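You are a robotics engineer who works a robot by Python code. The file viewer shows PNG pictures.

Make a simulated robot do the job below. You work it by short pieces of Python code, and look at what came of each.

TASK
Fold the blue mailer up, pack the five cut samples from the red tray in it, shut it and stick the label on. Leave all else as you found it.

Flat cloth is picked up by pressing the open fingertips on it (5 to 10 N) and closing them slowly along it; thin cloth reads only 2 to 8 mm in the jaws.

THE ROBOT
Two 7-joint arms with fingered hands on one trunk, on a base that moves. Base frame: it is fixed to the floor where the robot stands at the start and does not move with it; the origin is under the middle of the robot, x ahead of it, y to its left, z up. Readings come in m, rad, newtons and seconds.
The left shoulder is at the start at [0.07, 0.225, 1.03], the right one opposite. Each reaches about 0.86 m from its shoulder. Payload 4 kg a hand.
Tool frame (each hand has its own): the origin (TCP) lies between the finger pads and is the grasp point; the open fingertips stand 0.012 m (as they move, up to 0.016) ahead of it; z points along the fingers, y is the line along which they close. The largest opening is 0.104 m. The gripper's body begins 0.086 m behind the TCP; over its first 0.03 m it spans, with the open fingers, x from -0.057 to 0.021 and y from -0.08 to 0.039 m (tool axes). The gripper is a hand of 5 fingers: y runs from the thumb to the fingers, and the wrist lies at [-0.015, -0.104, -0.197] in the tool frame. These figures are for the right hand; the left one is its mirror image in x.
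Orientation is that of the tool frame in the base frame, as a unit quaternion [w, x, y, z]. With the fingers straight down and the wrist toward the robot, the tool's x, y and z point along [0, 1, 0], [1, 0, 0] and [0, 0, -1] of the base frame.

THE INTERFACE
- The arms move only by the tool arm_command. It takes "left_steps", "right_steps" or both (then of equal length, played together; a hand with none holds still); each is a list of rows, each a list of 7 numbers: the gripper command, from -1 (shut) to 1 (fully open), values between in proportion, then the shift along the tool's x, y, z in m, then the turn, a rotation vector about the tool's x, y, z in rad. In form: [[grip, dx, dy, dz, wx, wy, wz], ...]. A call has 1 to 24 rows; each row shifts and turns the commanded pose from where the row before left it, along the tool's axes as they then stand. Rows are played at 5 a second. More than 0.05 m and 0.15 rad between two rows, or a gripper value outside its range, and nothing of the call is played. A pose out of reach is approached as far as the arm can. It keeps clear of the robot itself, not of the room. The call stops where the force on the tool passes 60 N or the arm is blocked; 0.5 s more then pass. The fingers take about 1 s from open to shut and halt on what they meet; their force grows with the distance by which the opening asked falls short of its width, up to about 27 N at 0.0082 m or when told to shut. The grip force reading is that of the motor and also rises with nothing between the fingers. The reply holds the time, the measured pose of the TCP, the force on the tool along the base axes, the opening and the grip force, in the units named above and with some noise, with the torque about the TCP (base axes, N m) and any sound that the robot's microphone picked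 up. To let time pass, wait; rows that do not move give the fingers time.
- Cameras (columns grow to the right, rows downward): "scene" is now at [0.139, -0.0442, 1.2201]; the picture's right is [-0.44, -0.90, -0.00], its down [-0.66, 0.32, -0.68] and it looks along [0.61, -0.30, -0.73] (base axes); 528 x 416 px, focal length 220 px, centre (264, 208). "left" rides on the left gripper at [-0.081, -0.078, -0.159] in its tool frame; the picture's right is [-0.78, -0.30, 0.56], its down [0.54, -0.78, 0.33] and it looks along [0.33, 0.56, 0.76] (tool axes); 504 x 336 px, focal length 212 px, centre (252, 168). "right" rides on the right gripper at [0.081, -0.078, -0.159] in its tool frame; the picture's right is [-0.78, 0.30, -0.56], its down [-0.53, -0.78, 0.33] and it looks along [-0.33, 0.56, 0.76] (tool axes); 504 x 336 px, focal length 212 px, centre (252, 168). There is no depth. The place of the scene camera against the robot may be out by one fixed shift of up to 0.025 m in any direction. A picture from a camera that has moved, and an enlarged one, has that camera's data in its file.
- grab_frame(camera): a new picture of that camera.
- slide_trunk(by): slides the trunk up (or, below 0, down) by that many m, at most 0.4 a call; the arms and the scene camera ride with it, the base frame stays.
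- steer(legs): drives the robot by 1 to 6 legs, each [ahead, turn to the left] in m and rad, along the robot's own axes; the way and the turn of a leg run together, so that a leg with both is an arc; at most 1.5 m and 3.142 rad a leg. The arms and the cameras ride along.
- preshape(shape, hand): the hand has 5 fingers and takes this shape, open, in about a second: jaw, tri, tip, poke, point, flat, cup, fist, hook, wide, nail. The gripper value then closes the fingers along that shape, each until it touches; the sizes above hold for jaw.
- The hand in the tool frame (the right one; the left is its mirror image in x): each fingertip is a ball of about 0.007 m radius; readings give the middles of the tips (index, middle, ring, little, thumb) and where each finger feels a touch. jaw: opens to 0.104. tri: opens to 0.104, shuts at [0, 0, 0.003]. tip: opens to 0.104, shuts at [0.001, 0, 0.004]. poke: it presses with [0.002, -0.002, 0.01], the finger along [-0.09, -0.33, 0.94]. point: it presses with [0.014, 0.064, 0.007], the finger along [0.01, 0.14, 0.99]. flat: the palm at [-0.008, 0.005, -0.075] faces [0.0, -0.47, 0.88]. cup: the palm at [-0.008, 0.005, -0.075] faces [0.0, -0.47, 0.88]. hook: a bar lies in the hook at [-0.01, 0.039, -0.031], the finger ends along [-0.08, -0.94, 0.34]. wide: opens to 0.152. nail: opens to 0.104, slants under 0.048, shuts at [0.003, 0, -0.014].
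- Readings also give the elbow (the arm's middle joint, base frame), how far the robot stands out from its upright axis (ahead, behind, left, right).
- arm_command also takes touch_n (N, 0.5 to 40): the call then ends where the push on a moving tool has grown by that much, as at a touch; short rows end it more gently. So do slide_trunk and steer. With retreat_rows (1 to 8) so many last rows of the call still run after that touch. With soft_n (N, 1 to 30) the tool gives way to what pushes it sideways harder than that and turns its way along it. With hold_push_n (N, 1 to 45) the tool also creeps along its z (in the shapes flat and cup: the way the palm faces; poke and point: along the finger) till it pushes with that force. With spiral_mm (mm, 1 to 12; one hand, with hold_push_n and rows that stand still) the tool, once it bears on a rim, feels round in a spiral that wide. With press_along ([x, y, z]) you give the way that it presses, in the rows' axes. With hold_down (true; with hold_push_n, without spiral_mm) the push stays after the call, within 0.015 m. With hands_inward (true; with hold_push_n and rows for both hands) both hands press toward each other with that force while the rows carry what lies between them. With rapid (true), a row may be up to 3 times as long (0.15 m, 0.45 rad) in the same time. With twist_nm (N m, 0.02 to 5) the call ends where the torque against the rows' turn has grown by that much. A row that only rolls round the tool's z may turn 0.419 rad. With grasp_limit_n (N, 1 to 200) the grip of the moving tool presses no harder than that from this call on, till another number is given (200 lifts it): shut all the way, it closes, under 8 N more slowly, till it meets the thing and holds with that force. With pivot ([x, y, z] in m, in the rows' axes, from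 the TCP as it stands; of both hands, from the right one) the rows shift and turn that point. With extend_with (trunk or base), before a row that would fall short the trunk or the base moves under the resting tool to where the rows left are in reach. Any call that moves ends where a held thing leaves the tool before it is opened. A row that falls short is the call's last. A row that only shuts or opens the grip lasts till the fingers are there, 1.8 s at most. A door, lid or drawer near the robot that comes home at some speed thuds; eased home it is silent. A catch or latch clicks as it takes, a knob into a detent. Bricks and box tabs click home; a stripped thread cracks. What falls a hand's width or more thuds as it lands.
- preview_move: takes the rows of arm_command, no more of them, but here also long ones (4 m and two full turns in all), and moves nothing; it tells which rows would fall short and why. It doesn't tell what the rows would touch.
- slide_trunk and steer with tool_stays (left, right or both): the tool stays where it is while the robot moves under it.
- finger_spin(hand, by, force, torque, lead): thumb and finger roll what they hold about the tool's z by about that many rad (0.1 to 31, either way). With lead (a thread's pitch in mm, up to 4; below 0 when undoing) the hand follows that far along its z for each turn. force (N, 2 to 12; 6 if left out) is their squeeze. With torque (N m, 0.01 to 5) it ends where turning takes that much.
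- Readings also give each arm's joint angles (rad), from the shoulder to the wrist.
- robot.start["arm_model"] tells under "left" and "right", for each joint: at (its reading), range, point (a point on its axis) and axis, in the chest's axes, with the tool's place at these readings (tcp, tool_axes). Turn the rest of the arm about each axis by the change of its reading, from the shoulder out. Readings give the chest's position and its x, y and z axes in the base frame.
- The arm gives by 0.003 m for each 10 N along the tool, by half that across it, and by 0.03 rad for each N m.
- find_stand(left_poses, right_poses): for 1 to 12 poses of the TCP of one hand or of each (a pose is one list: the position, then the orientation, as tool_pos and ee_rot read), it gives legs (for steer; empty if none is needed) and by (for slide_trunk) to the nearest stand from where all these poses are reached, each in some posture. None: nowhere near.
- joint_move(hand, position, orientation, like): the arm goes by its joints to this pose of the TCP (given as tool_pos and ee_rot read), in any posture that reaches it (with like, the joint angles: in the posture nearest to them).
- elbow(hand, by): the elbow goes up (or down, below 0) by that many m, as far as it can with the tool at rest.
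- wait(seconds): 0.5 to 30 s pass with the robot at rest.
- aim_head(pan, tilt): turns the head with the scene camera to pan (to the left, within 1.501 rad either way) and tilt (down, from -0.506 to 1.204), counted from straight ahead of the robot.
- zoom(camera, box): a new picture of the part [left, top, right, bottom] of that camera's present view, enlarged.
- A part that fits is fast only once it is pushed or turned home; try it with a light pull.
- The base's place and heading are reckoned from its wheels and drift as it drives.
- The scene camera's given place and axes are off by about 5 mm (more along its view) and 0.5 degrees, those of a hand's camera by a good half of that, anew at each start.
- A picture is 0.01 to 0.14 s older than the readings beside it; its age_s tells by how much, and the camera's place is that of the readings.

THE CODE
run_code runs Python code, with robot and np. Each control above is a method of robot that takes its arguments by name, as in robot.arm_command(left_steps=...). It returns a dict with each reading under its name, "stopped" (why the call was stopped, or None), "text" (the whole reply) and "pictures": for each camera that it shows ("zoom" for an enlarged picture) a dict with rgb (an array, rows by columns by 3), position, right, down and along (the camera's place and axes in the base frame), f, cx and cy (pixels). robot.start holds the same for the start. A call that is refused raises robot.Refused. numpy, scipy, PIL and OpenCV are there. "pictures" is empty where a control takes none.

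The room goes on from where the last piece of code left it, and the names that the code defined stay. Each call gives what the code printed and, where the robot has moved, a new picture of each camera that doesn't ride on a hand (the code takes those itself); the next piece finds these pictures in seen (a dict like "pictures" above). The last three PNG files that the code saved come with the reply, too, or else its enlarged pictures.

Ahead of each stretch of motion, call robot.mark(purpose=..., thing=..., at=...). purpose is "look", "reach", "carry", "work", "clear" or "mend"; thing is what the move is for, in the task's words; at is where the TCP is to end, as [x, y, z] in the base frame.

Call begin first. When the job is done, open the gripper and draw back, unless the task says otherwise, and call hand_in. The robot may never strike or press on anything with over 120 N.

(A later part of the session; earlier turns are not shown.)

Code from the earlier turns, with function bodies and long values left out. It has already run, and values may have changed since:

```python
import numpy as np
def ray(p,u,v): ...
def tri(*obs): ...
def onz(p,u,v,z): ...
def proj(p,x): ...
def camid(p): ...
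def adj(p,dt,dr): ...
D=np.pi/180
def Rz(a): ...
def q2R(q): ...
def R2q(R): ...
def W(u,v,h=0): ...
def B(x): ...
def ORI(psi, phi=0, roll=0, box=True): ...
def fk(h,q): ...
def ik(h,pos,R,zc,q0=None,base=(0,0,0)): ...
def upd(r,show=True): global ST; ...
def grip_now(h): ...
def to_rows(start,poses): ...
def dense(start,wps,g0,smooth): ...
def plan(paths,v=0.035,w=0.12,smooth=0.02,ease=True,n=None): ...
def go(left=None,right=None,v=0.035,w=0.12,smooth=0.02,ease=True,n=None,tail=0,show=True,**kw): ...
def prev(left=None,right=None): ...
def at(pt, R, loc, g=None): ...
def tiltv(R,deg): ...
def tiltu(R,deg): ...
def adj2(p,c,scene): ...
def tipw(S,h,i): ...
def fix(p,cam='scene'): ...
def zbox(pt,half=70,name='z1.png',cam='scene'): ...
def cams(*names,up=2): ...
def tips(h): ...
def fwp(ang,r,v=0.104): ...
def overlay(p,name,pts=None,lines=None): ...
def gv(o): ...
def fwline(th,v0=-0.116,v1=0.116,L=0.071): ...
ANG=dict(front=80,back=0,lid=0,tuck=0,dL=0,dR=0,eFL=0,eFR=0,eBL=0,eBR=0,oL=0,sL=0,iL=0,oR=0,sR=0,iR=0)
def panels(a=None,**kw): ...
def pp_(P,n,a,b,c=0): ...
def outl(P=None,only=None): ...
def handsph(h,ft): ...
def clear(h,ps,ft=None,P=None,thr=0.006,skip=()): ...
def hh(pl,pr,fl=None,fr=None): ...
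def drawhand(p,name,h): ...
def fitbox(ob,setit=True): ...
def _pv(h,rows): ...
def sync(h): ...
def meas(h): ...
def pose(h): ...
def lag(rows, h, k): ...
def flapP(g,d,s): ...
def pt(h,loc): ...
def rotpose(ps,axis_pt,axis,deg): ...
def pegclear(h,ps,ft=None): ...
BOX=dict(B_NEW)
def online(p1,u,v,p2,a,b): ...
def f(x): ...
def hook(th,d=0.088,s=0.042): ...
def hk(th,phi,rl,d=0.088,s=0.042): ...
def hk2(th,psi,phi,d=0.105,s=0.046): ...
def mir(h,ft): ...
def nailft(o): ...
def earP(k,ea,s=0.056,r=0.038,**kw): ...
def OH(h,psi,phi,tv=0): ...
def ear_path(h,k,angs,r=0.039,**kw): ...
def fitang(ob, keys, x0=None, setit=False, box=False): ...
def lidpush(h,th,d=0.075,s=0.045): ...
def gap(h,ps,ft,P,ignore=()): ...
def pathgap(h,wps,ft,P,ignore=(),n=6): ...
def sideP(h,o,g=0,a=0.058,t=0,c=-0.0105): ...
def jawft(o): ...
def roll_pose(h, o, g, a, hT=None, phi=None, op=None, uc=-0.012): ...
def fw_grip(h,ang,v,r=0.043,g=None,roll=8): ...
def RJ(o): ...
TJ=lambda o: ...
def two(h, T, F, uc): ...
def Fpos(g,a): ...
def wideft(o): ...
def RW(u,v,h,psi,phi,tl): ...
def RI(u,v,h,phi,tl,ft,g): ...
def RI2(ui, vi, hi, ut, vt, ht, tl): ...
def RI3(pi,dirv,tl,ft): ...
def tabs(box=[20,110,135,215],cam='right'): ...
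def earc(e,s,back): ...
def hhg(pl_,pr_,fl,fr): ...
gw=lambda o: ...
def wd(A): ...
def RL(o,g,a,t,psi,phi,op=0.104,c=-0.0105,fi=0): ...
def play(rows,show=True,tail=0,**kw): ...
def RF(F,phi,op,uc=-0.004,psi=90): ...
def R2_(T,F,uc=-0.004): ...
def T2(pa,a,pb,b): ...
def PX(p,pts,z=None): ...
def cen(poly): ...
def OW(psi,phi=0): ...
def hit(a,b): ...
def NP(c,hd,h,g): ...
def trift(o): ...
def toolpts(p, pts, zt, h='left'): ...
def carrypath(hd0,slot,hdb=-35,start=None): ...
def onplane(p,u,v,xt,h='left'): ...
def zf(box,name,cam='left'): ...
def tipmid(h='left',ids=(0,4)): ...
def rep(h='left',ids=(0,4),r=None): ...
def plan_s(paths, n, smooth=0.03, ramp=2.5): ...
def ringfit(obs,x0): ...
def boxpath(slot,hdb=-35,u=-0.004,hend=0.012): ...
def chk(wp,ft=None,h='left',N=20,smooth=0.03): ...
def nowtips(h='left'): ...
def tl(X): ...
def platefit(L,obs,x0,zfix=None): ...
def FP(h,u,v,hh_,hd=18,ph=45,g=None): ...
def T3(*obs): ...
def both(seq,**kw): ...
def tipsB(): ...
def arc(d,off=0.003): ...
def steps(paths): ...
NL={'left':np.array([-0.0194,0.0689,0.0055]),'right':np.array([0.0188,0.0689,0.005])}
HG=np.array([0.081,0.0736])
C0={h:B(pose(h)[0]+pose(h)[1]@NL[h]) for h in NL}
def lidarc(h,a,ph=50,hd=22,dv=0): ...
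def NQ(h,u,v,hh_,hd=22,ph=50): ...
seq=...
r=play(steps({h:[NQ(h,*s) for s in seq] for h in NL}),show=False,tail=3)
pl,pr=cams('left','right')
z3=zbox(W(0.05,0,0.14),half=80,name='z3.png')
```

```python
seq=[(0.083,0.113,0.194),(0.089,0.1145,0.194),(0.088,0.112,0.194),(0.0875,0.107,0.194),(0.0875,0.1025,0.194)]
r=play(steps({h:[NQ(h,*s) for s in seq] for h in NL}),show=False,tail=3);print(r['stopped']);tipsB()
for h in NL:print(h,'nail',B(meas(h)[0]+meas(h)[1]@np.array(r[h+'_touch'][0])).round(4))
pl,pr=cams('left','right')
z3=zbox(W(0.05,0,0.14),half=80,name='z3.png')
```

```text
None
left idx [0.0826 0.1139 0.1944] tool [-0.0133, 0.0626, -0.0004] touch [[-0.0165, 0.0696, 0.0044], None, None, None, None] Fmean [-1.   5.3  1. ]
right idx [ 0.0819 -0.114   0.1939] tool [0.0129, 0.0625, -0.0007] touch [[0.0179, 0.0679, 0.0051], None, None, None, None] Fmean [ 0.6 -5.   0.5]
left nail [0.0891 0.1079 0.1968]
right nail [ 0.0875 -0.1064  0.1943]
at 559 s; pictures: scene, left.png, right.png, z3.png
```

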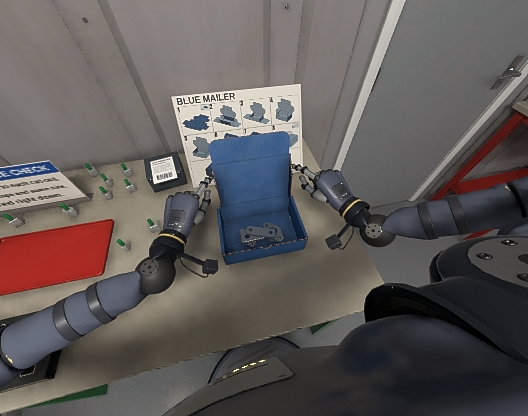

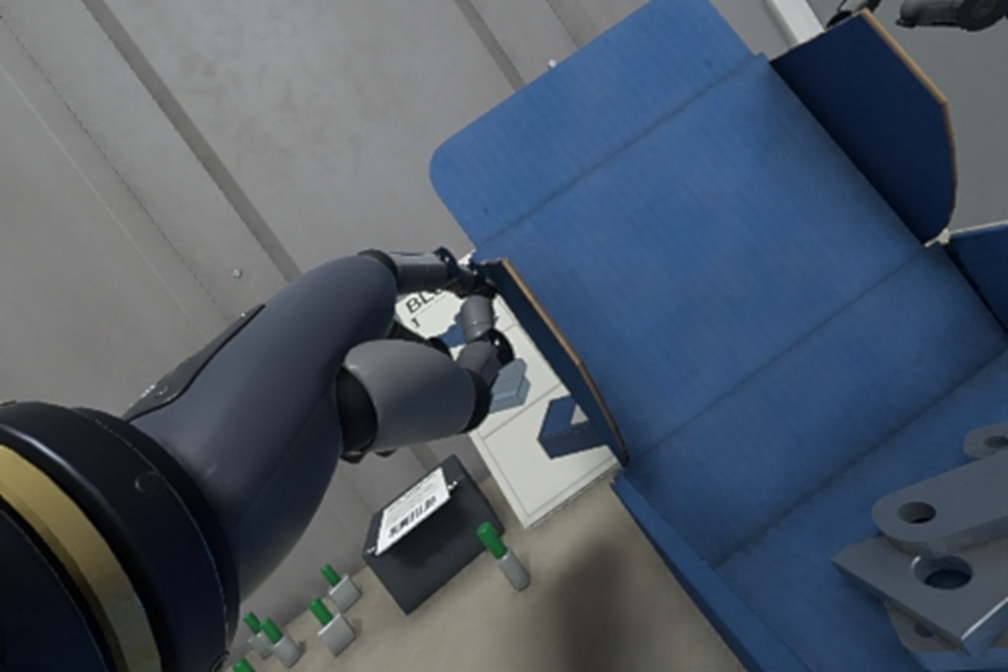

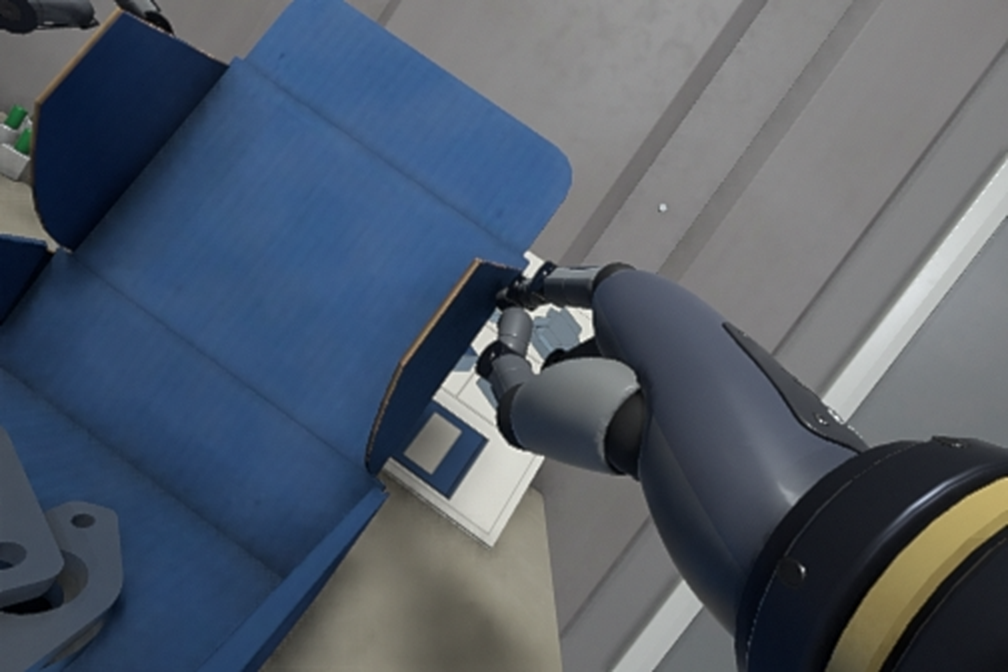

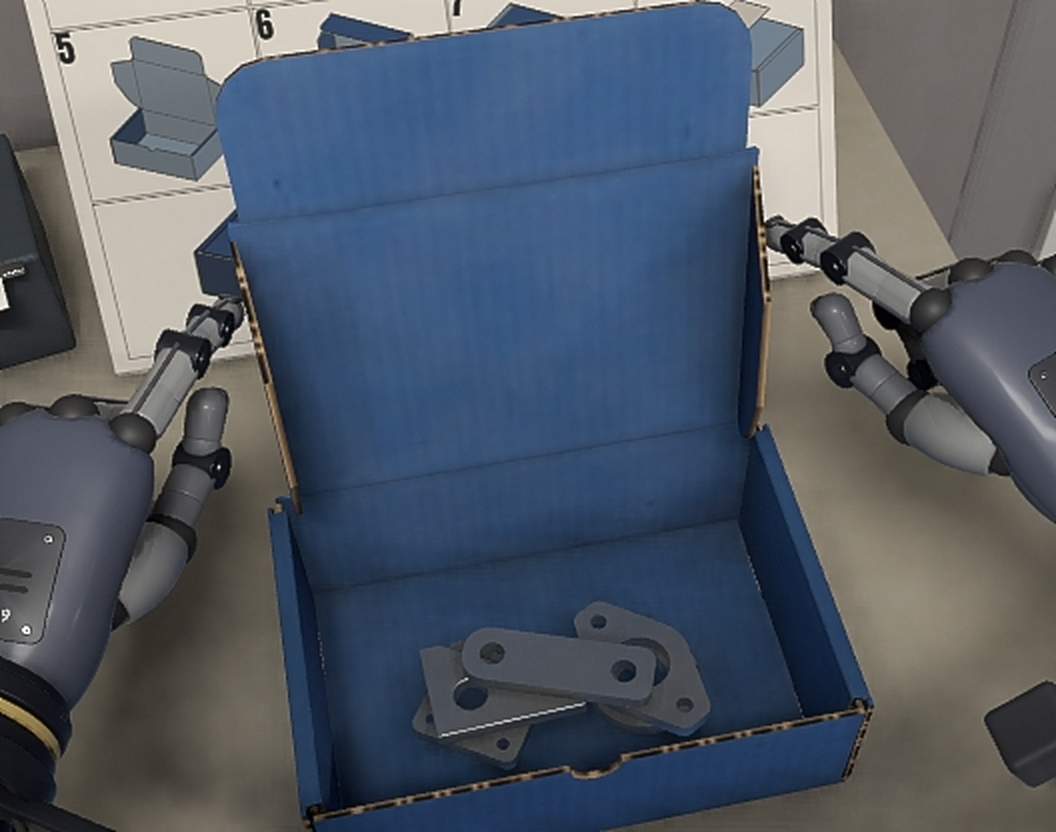

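```python
PT={'left':np.array([-0.0145,0.0630,-0.0003]),'right':np.array([0.0142,0.0630,-0.0003])}
seq=[(0.080,0.120,0.194,22,50),(0.086,0.126,0.194,22,50),(0.095,0.125,0.194,22,50),(0.0955,0.117,0.194,22,50),(0.0955,0.110,0.194,22,50),(0.0955,0.106,0.194,22,50)]
r=play(steps(both(seq)),show=False,tail=3);print(r['stopped']);tipsB()
for h in NL:print(h,'touch',B(meas(h)[0]+meas(h)[1]@np.array(r[h+'_touch'][0])).round(4))
pl,pr=cams('left','right')
z3=zbox(W(0.05,0,0.14),half=80,name='z3.png')
```

```text
None
left idx [0.1001 0.1142 0.1919] tool [-0.0093, 0.062, 0.0017] touch [[-0.0139, 0.0658, 0.0032], None, None, None, [-0.0238, 0.0348, -0.0227]] Fmean [0.2 7.5 0.1]
right idx [ 0.0979 -0.1159  0.1918] tool [0.01, 0.0618, 0.0012] touch [[0.0143, 0.067, 0.0046], None, None, None, [0.0238, 0.0348, -0.0245]] Fmean [-0.6 -8.6 -0.4]
left touch [0.1018 0.1086 0.1939]
right touch [ 0.1019 -0.1098  0.1937]
at 561 s; pictures: scene, left.png, right.png, z3.png
```

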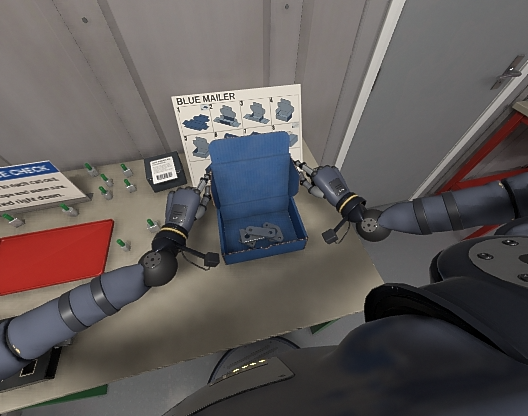

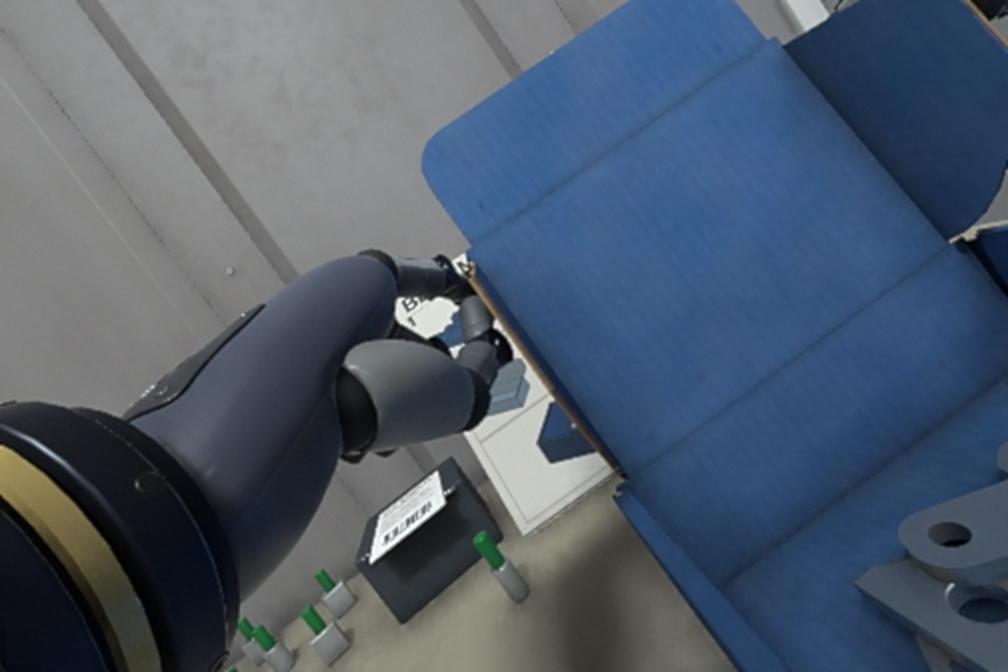

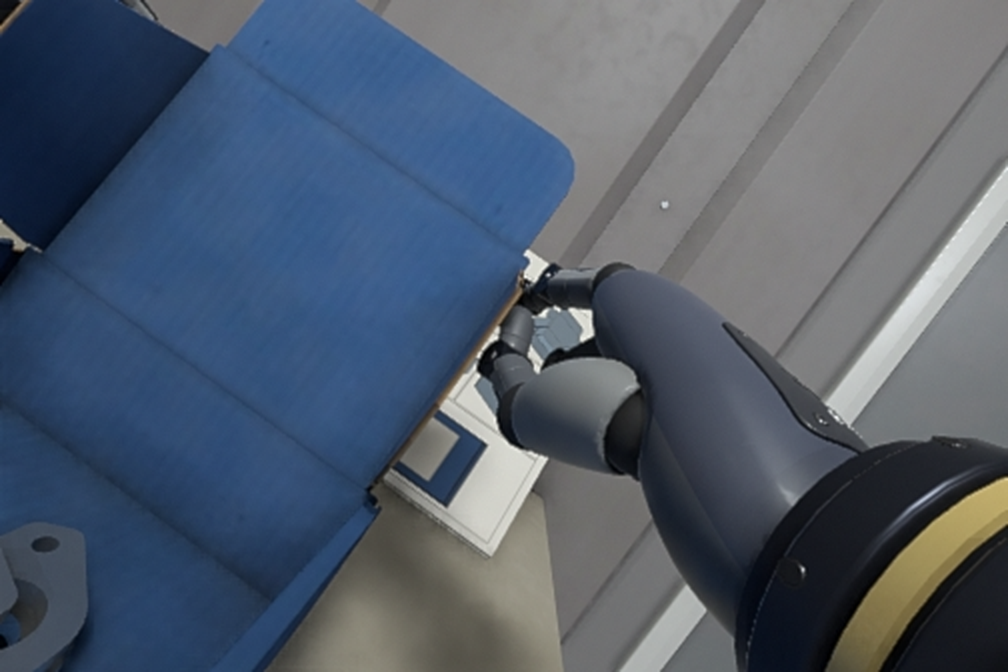

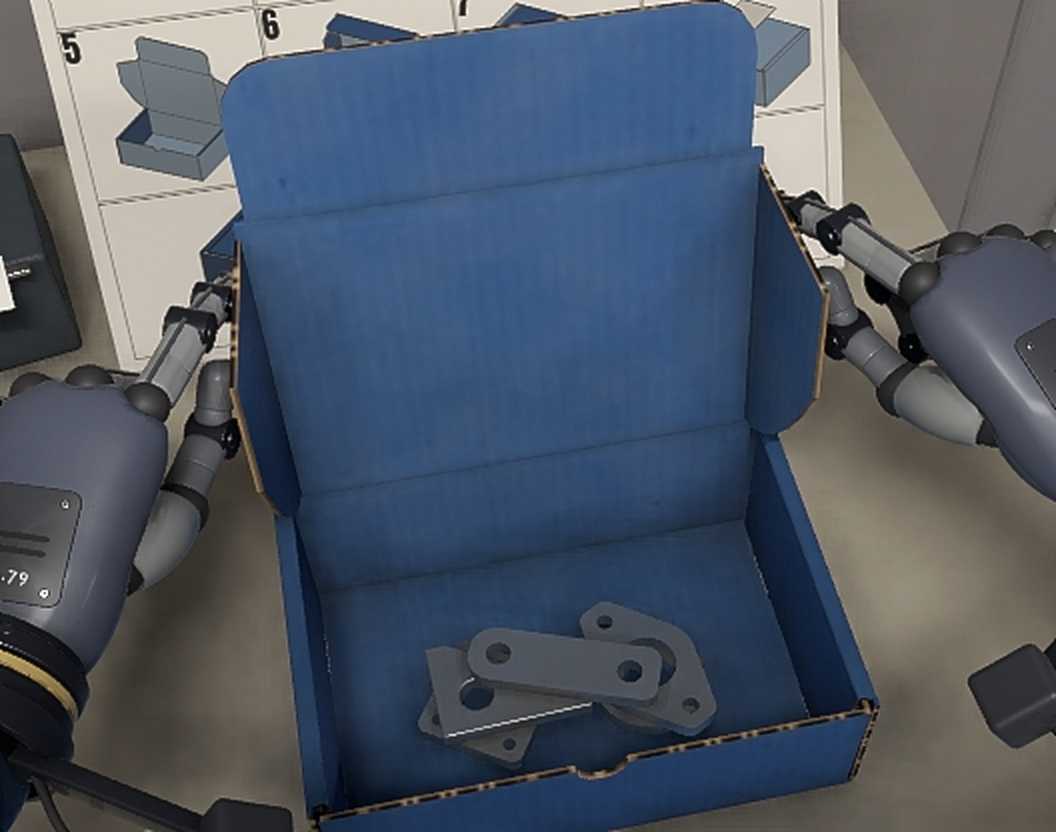

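```python
def flapang():
    out=[]
    for h in NL:
        T=r[h+'_touch']
        if T is None or T[0] is None or T[4] is None:out.append(None);continue
        a=B(meas(h)[0]+meas(h)[1]@np.array(T[0]));b=B(meas(h)[0]+meas(h)[1]@np.array(T[4]));print(h,a.round(4),b.round(4))
        out.append(round(np.degrees(np.arctan2(np.hypot(a[0]-b[0],a[2]-b[2]),abs(b[1])-0.1085)),1))
    return out
print(flapang())
robot.mark(purpose='work',thing='dust flaps of the mailer lid: fold them in',at=FP('left',0.0955,0.106,0.194,8,50)[0].tolist())
seq=[(0.0955,0.106,0.194,hd_,50) for hd_ in(18,13,9)]
r=play(steps(both(seq)),show=False,tail=3);print(r['stopped']);tipsB();print(flapang())
pl,pr=cams('left','right')
z3=zbox(W(0.05,0,0.14),half=80,name='z3.png')
```

```text
left [0.1018 0.1086 0.1939] [0.0611 0.1137 0.1867]
right [ 0.1019 -0.1098  0.1937] [ 0.0584 -0.1163  0.1877]
[np.float64(82.8), np.float64(79.9)]
None
left idx [0.0966 0.1115 0.1941] tool [-0.0139, 0.0617, -0.0002] touch [[-0.0181, 0.0659, 0.0019], None, None, None, [-0.0251, 0.0312, -0.0261]] Fmean [-0.6 12.  -0.2]
right idx [ 0.0967 -0.1121  0.1943] tool [0.0147, 0.063, -0.0008] touch [[0.0179, 0.0685, 0.0041], None, None, None, [0.025, 0.0311, -0.0253]] Fmean [  0.2 -11.8  -0.6]
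left [0.1003 0.1068 0.196 ] [0.056  0.1058 0.1872]
right [ 0.1035 -0.108   0.1954] [ 0.0564 -0.1071  0.1858]
[np.float64(93.5), np.float64(91.7)]
at 563 s; pictures: scene, left.png, right.png, z3.png
```

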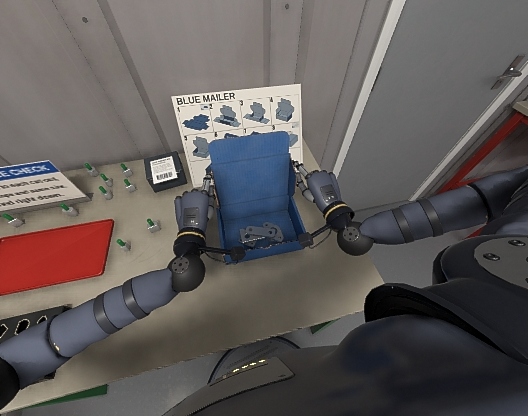

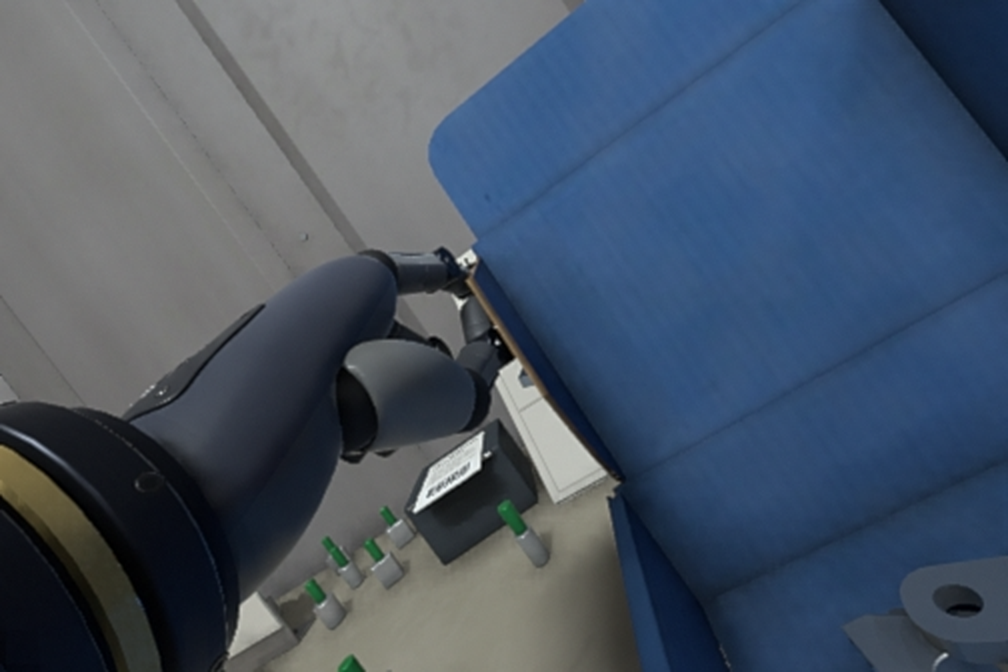

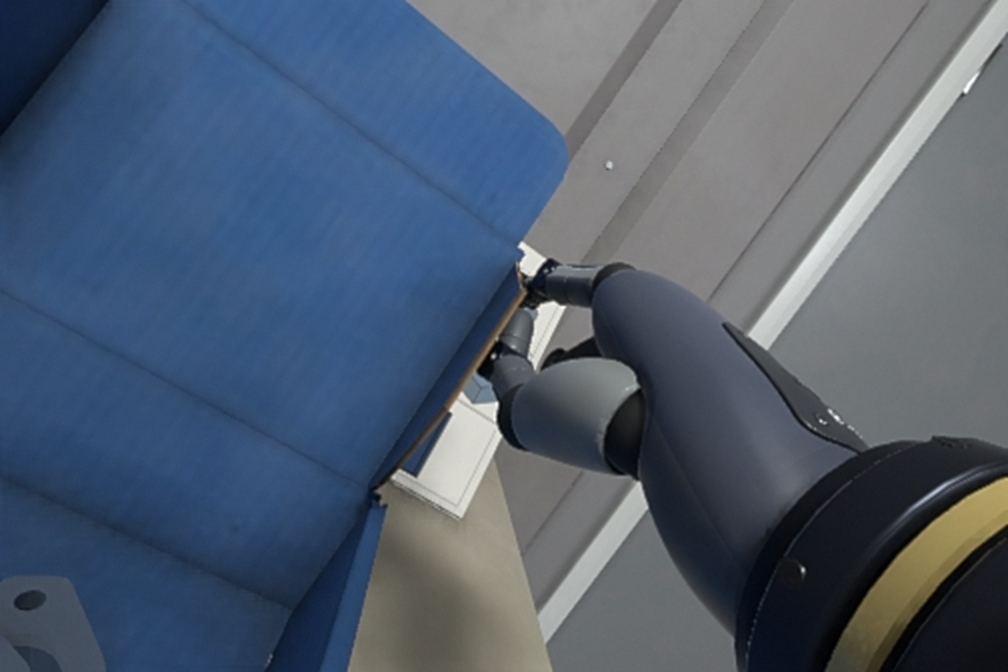

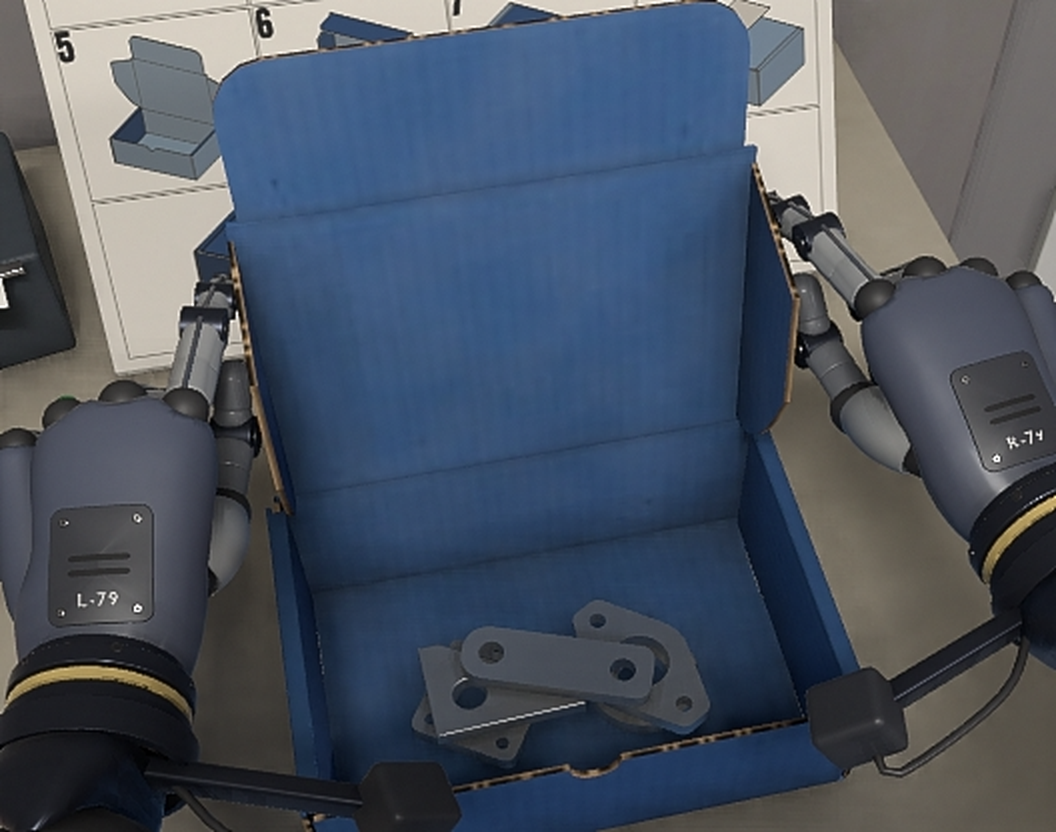

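```python
def LA(h,lam,ph,hd,v=0.106):
    x,y=0.0955-HG[0],0.194-HG[1];a=(lam+10)*D
    return FP(h,HG[0]+x*np.cos(a)-y*np.sin(a),v,HG[1]+x*np.sin(a)+y*np.cos(a),hd,ph)
HD={'left':8.5,'right':6}
robot.mark(purpose='work',thing='mailer lid: swing it down with the dust flaps inside',at=LA('left',70,48,12)[0].tolist())
lam=[-8,-3,3,9,15,21,26,29];phs=[51,54,57,60,63,66,67,68]
r=play(steps({h:[LA(h,l,p,HD[h]) for l,p in zip(lam,phs)] for h in NL}),show=False,tail=2);print(r['stopped']);tipsB();print(flapang())
pl,pr=cams('left','right')
z3=zbox(W(0.03,0,0.13),half=80,name='z3.png')
```

```text
None
left idx [0.0181 0.1145 0.1806] tool [-0.0125, 0.0652, -0.0007] touch [[-0.0179, 0.0687, 0.0005], None, None, None, [-0.025, 0.0311, -0.0264]] Fmean [-0.2 12.5  2.1]
right idx [ 0.016  -0.1116  0.181 ] tool [0.0144, 0.0646, -0.0011] touch [[0.0183, 0.0692, 0.0031], None, None, None, [0.0235, 0.0311, -0.0256]] Fmean [  0.9 -12.7   2.4]
left [0.0198 0.1088 0.1835] [-0.0198  0.1064  0.1587]
right [ 0.0213 -0.1073  0.1839] [-0.0197 -0.105   0.159 ]
[np.float64(92.6), np.float64(94.2)]
at 566 s; pictures: scene, left.png, right.png, z3.png
```

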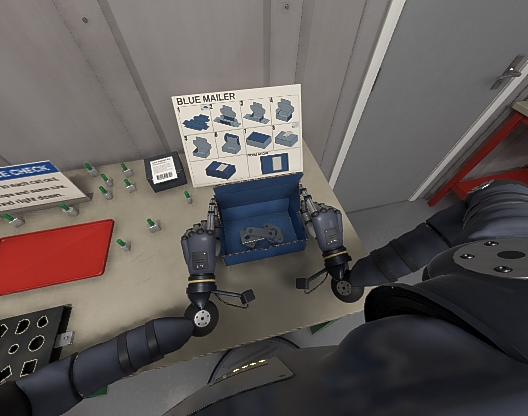

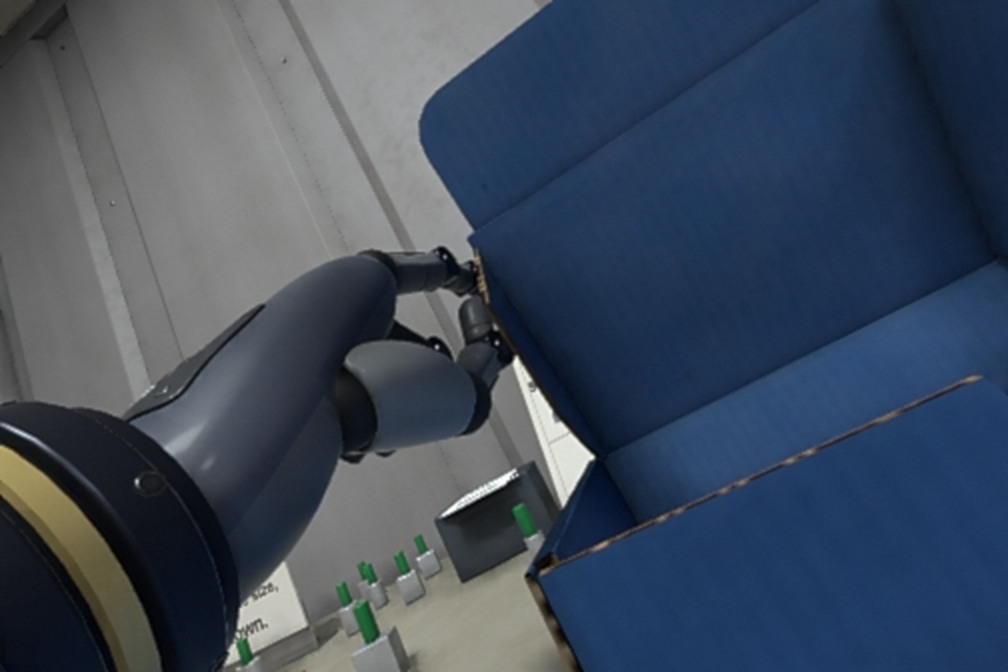

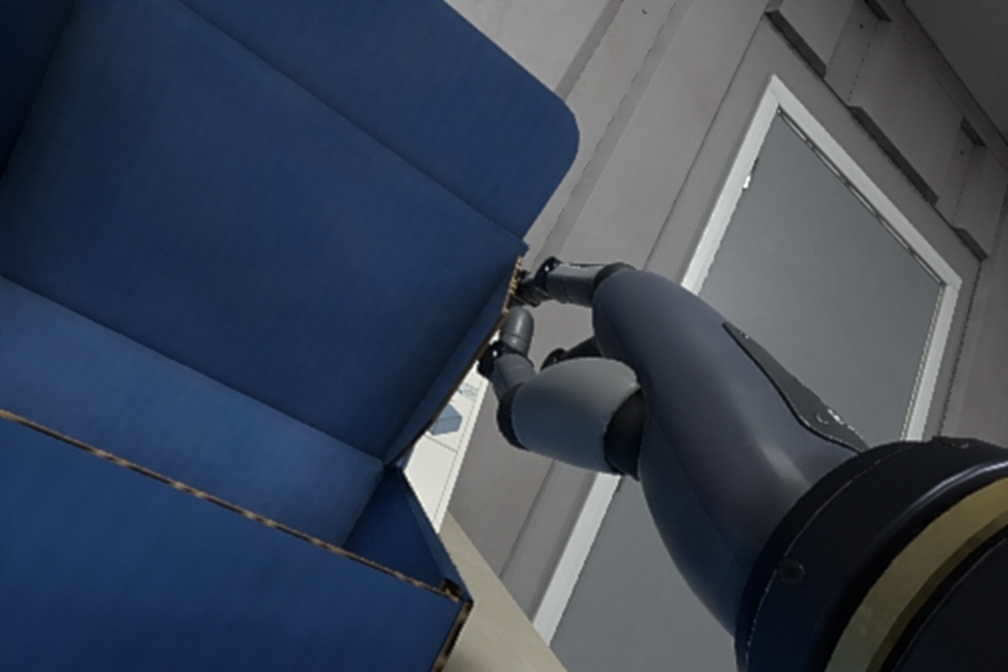

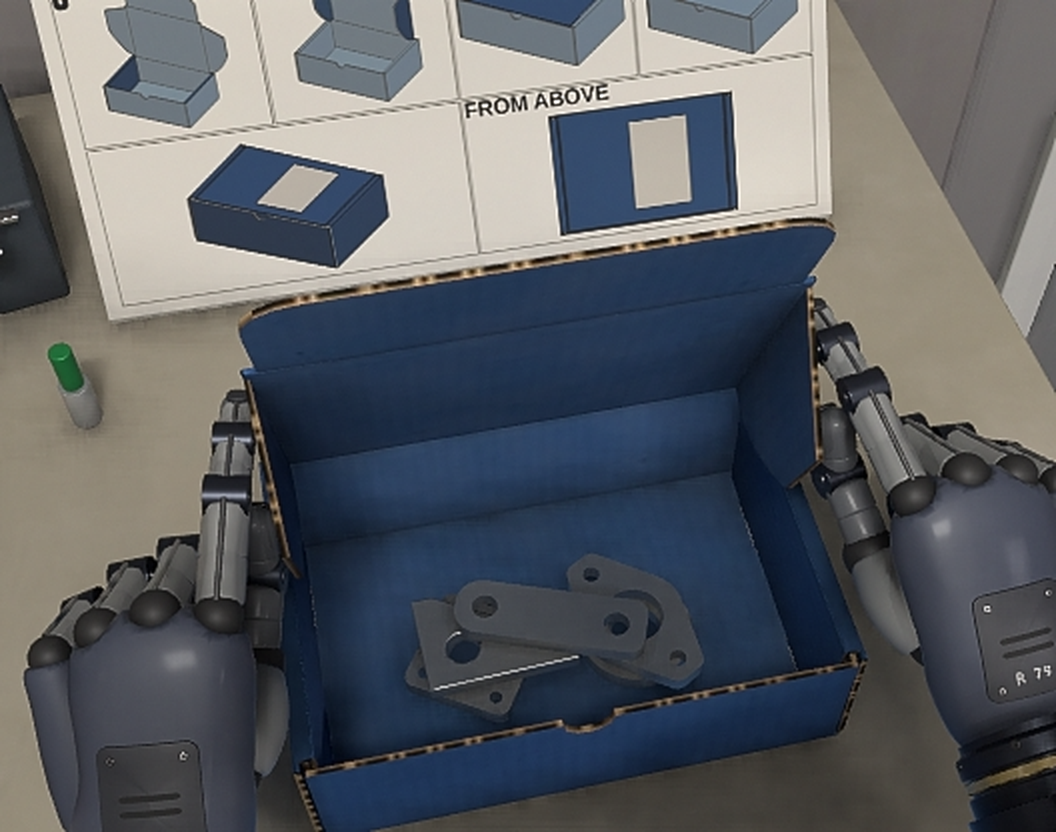

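```python
def LA(h,lam,ph,hd,v=0.106,dr=0.0015):
    x,y=0.0955-HG[0],0.194+dr-HG[1];a=(lam+10)*D
    return FP(h,HG[0]+x*np.cos(a)-y*np.sin(a),v,HG[1]+x*np.sin(a)+y*np.cos(a),hd,ph)
lam=[32,37,42,46];phs=[68,68,67,66]
r=play(steps({h:[LA(h,l,p,HD[h]) for l,p in zip(lam,phs)] for h in NL}),show=False,tail=2);print(r['stopped']);tipsB();print(flapang())
pl,pr=cams('left','right')
z3=zbox(W(0.01,0,0.11),half=70,name='z3.png')
```

```text
None
left idx [-0.013   0.1132  0.1573] tool [-0.0137, 0.062, -0.0003] touch [[-0.0181, 0.0655, 0.0012], None, None, None, None] Fmean [-2.1 13.   3.9]
right idx [-0.0139 -0.113   0.1564] tool [0.0125, 0.062, 0.0009] touch [[0.0172, 0.0665, 0.0058], None, None, None, None] Fmean [ -2.6 -14.1   3.9]
[None, None]
at 567 s; pictures: scene, left.png, right.png, z3.png
```

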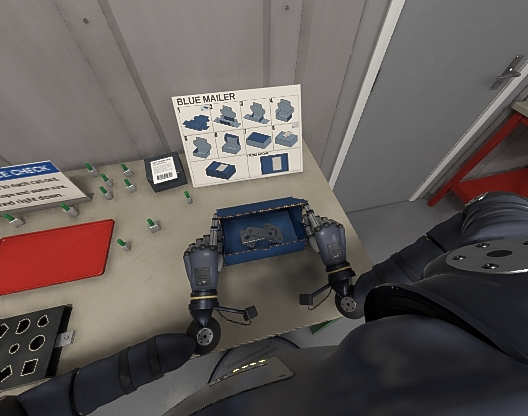

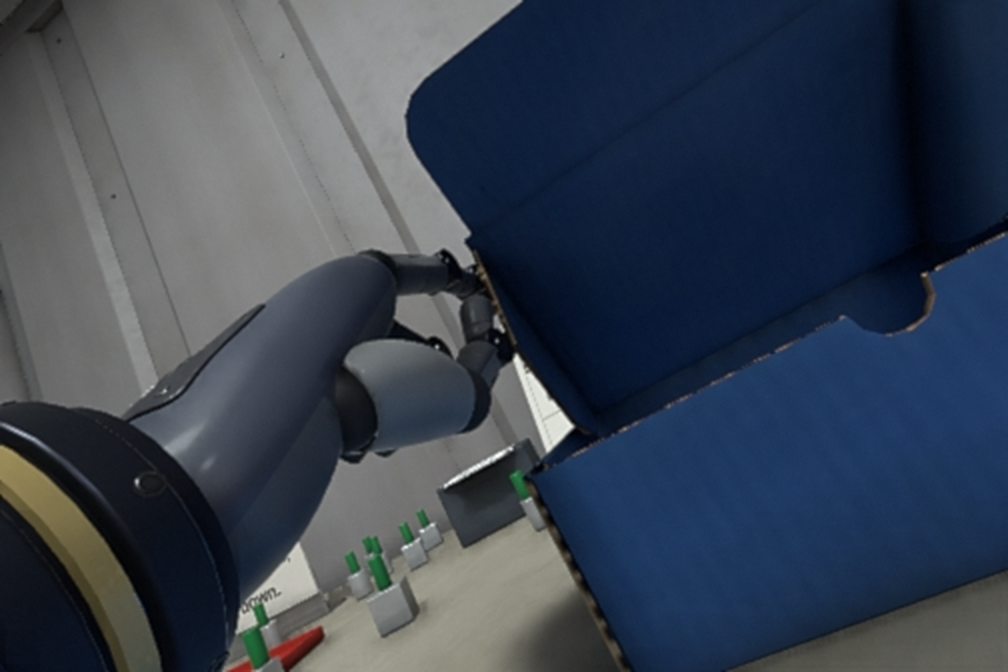

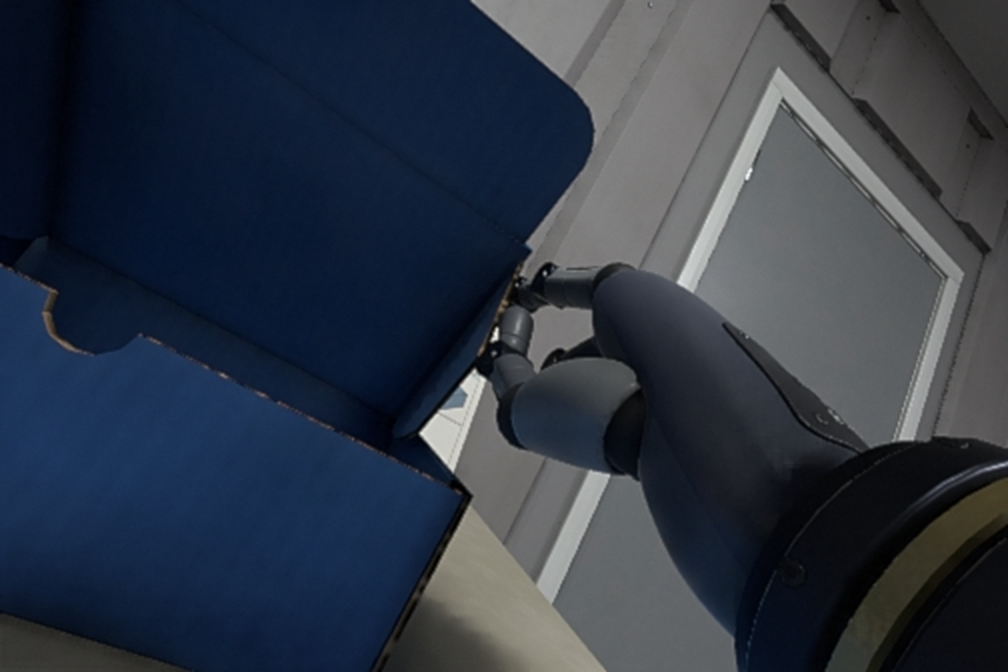

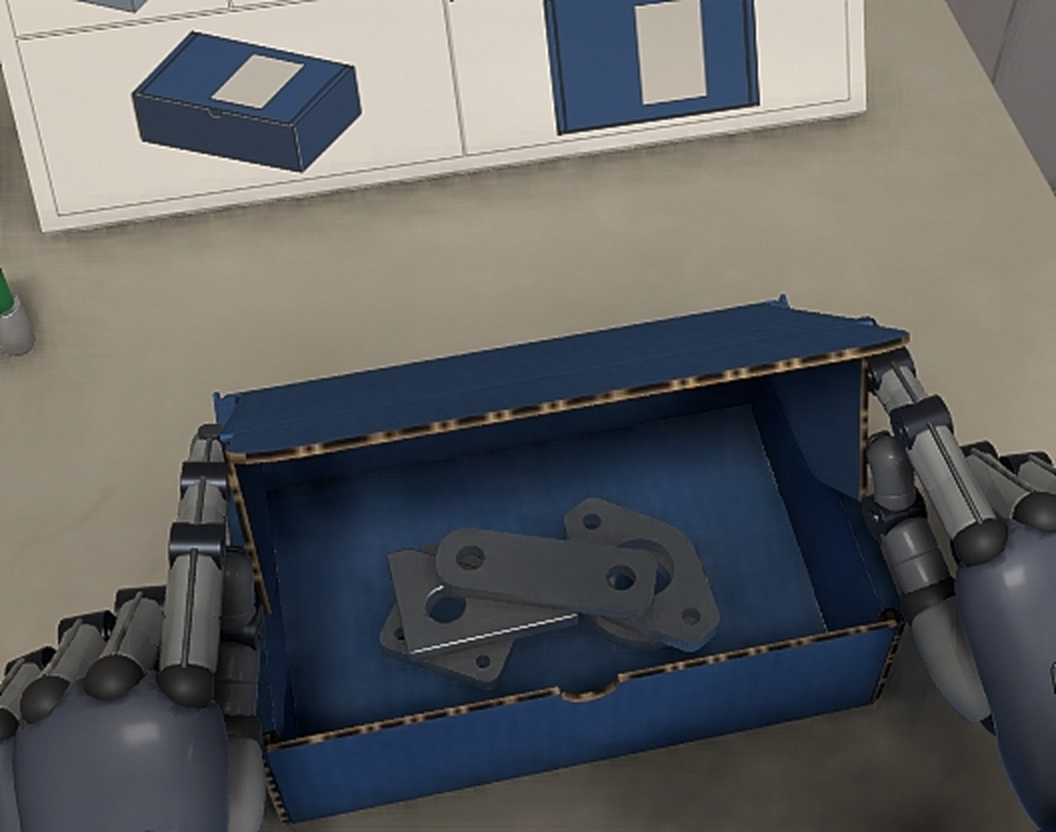

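```python
lam=[50,56,62,68,72];phs=[63,59,55,52,50];drs=[0.003,0.004,0.005,0.005,0.005]
r=play(steps({h:[LA(h,l,p,HD[h]+min(3,i+1),dr=d) for i,(l,p,d) in enumerate(zip(lam,phs,drs))] for h in NL}),show=False,tail=3);print(r['stopped']);tipsB()
pl,pr=cams('left','right')
z3=zbox(W(0.0,0,0.09),half=70,name='z3.png')
```

```text
None
left idx [-0.0416  0.114   0.1085] tool [-0.0137, 0.062, -0.0003] touch [[-0.0178, 0.0656, 0.0039], None, None, None, None] Fmean [-2.3 13.6  2.9]
right idx [-0.0429 -0.1126  0.1024] tool [0.0136, 0.0599, 0.0008] touch [[0.018, 0.0641, 0.0054], None, None, None, None] Fmean [ -1.  -14.3   0.7]
at 569 s; pictures: scene, left.png, right.png, z3.png
```

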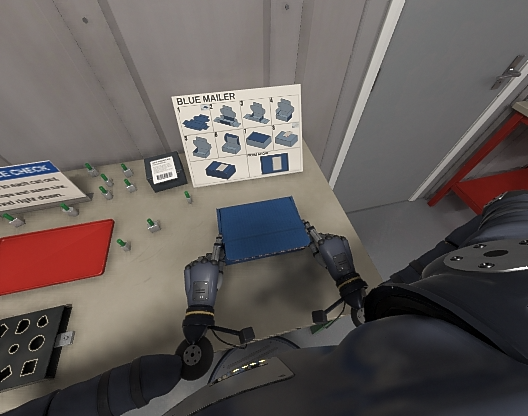

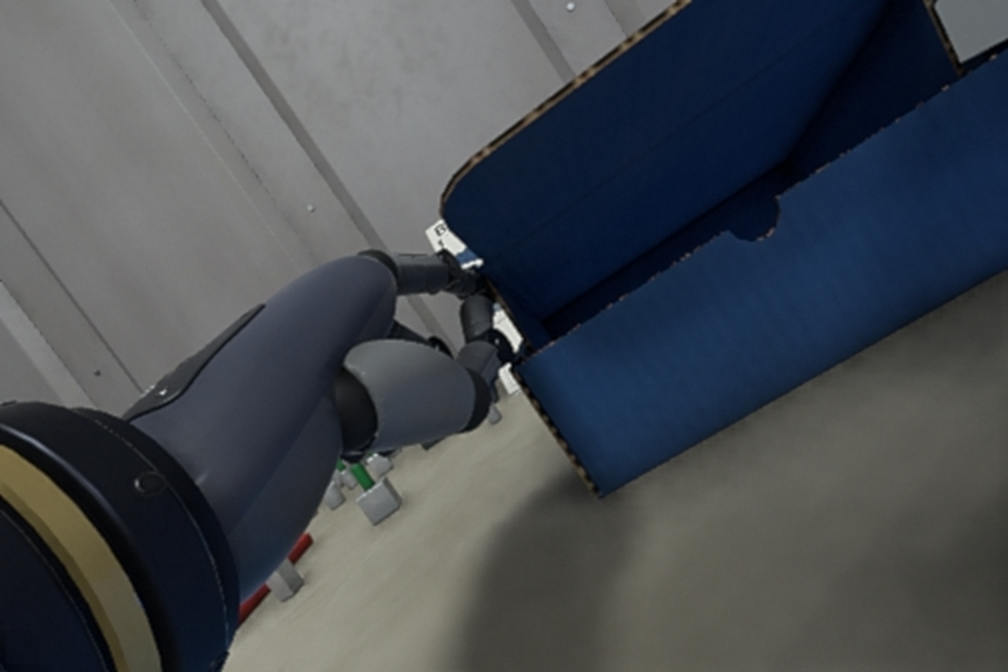

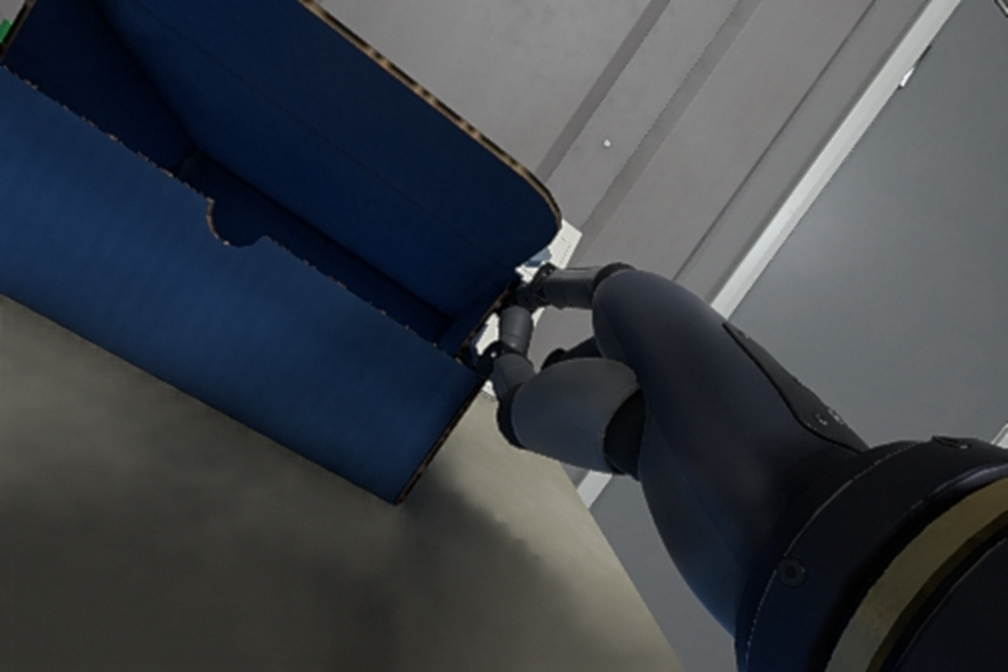

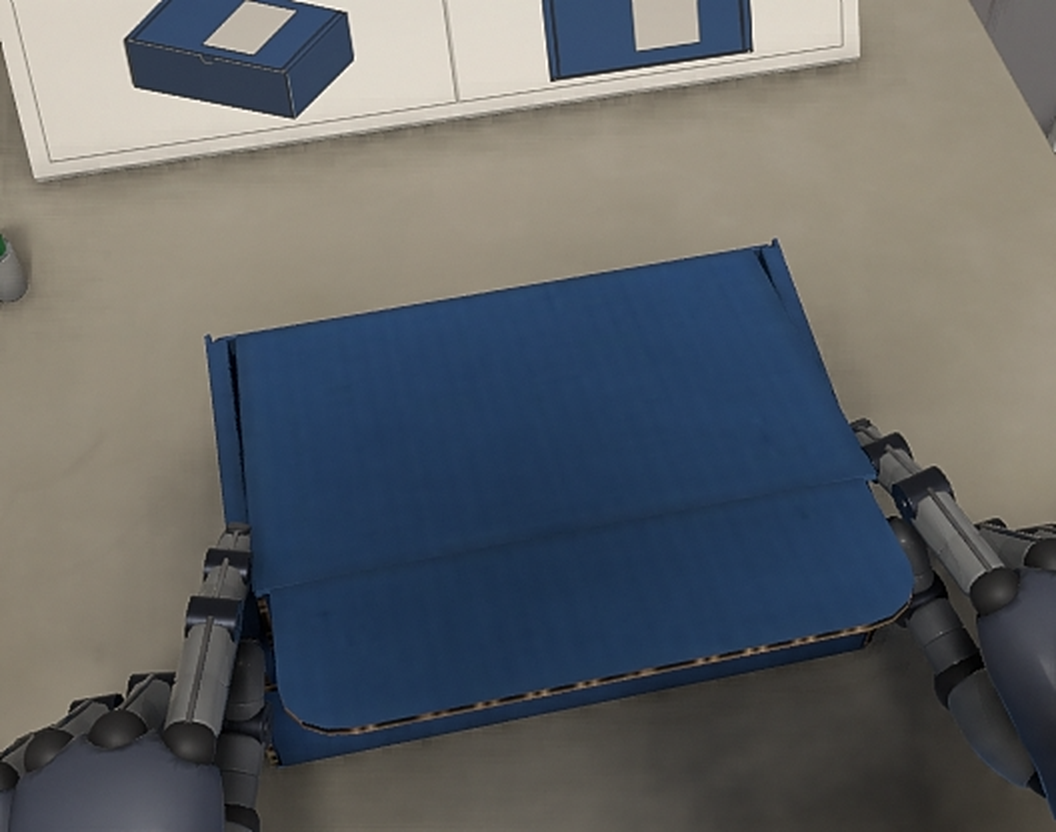

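```python
import inspect
print(BOX,ANG,D,HG,HD)
print(tipsB())
```

```text
{'o': array([ 0.60990142, -0.17409544,  0.86335028]), 'a': np.float64(-0.2101113564160474)} {'front': 90, 'back': 88, 'lid': -4, 'tuck': 0, 'dL': 0, 'dR': 0, 'eFL': 90, 'eFR': 90, 'eBL': 90, 'eBR': 90, 'oL': np.float64(89.45664930488752), 'sL': 90, 'iL': 90, 'oR': 90, 'sR': 90, 'iR': 90} 0.017453292519943295 [0.081  0.0736] {'left': 8.5, 'right': 6}
left idx [-0.0416  0.114   0.1085] tool [-0.0137, 0.062, -0.0003] touch [[-0.0178, 0.0656, 0.0039], None, None, None, None] Fmean [-2.3 13.6  2.9]
right idx [-0.0429 -0.1126  0.1024] tool [0.0136, 0.0599, 0.0008] touch [[0.018, 0.0641, 0.0054], None, None, None, None] Fmean [ -1.  -14.3   0.7]
None
at 569 s; pictures: none, as the robot has not moved
```

```python
P0=cams('scene','left','right')
```

```text
at 569 s; pictures: scene.png, left.png, right.png
```

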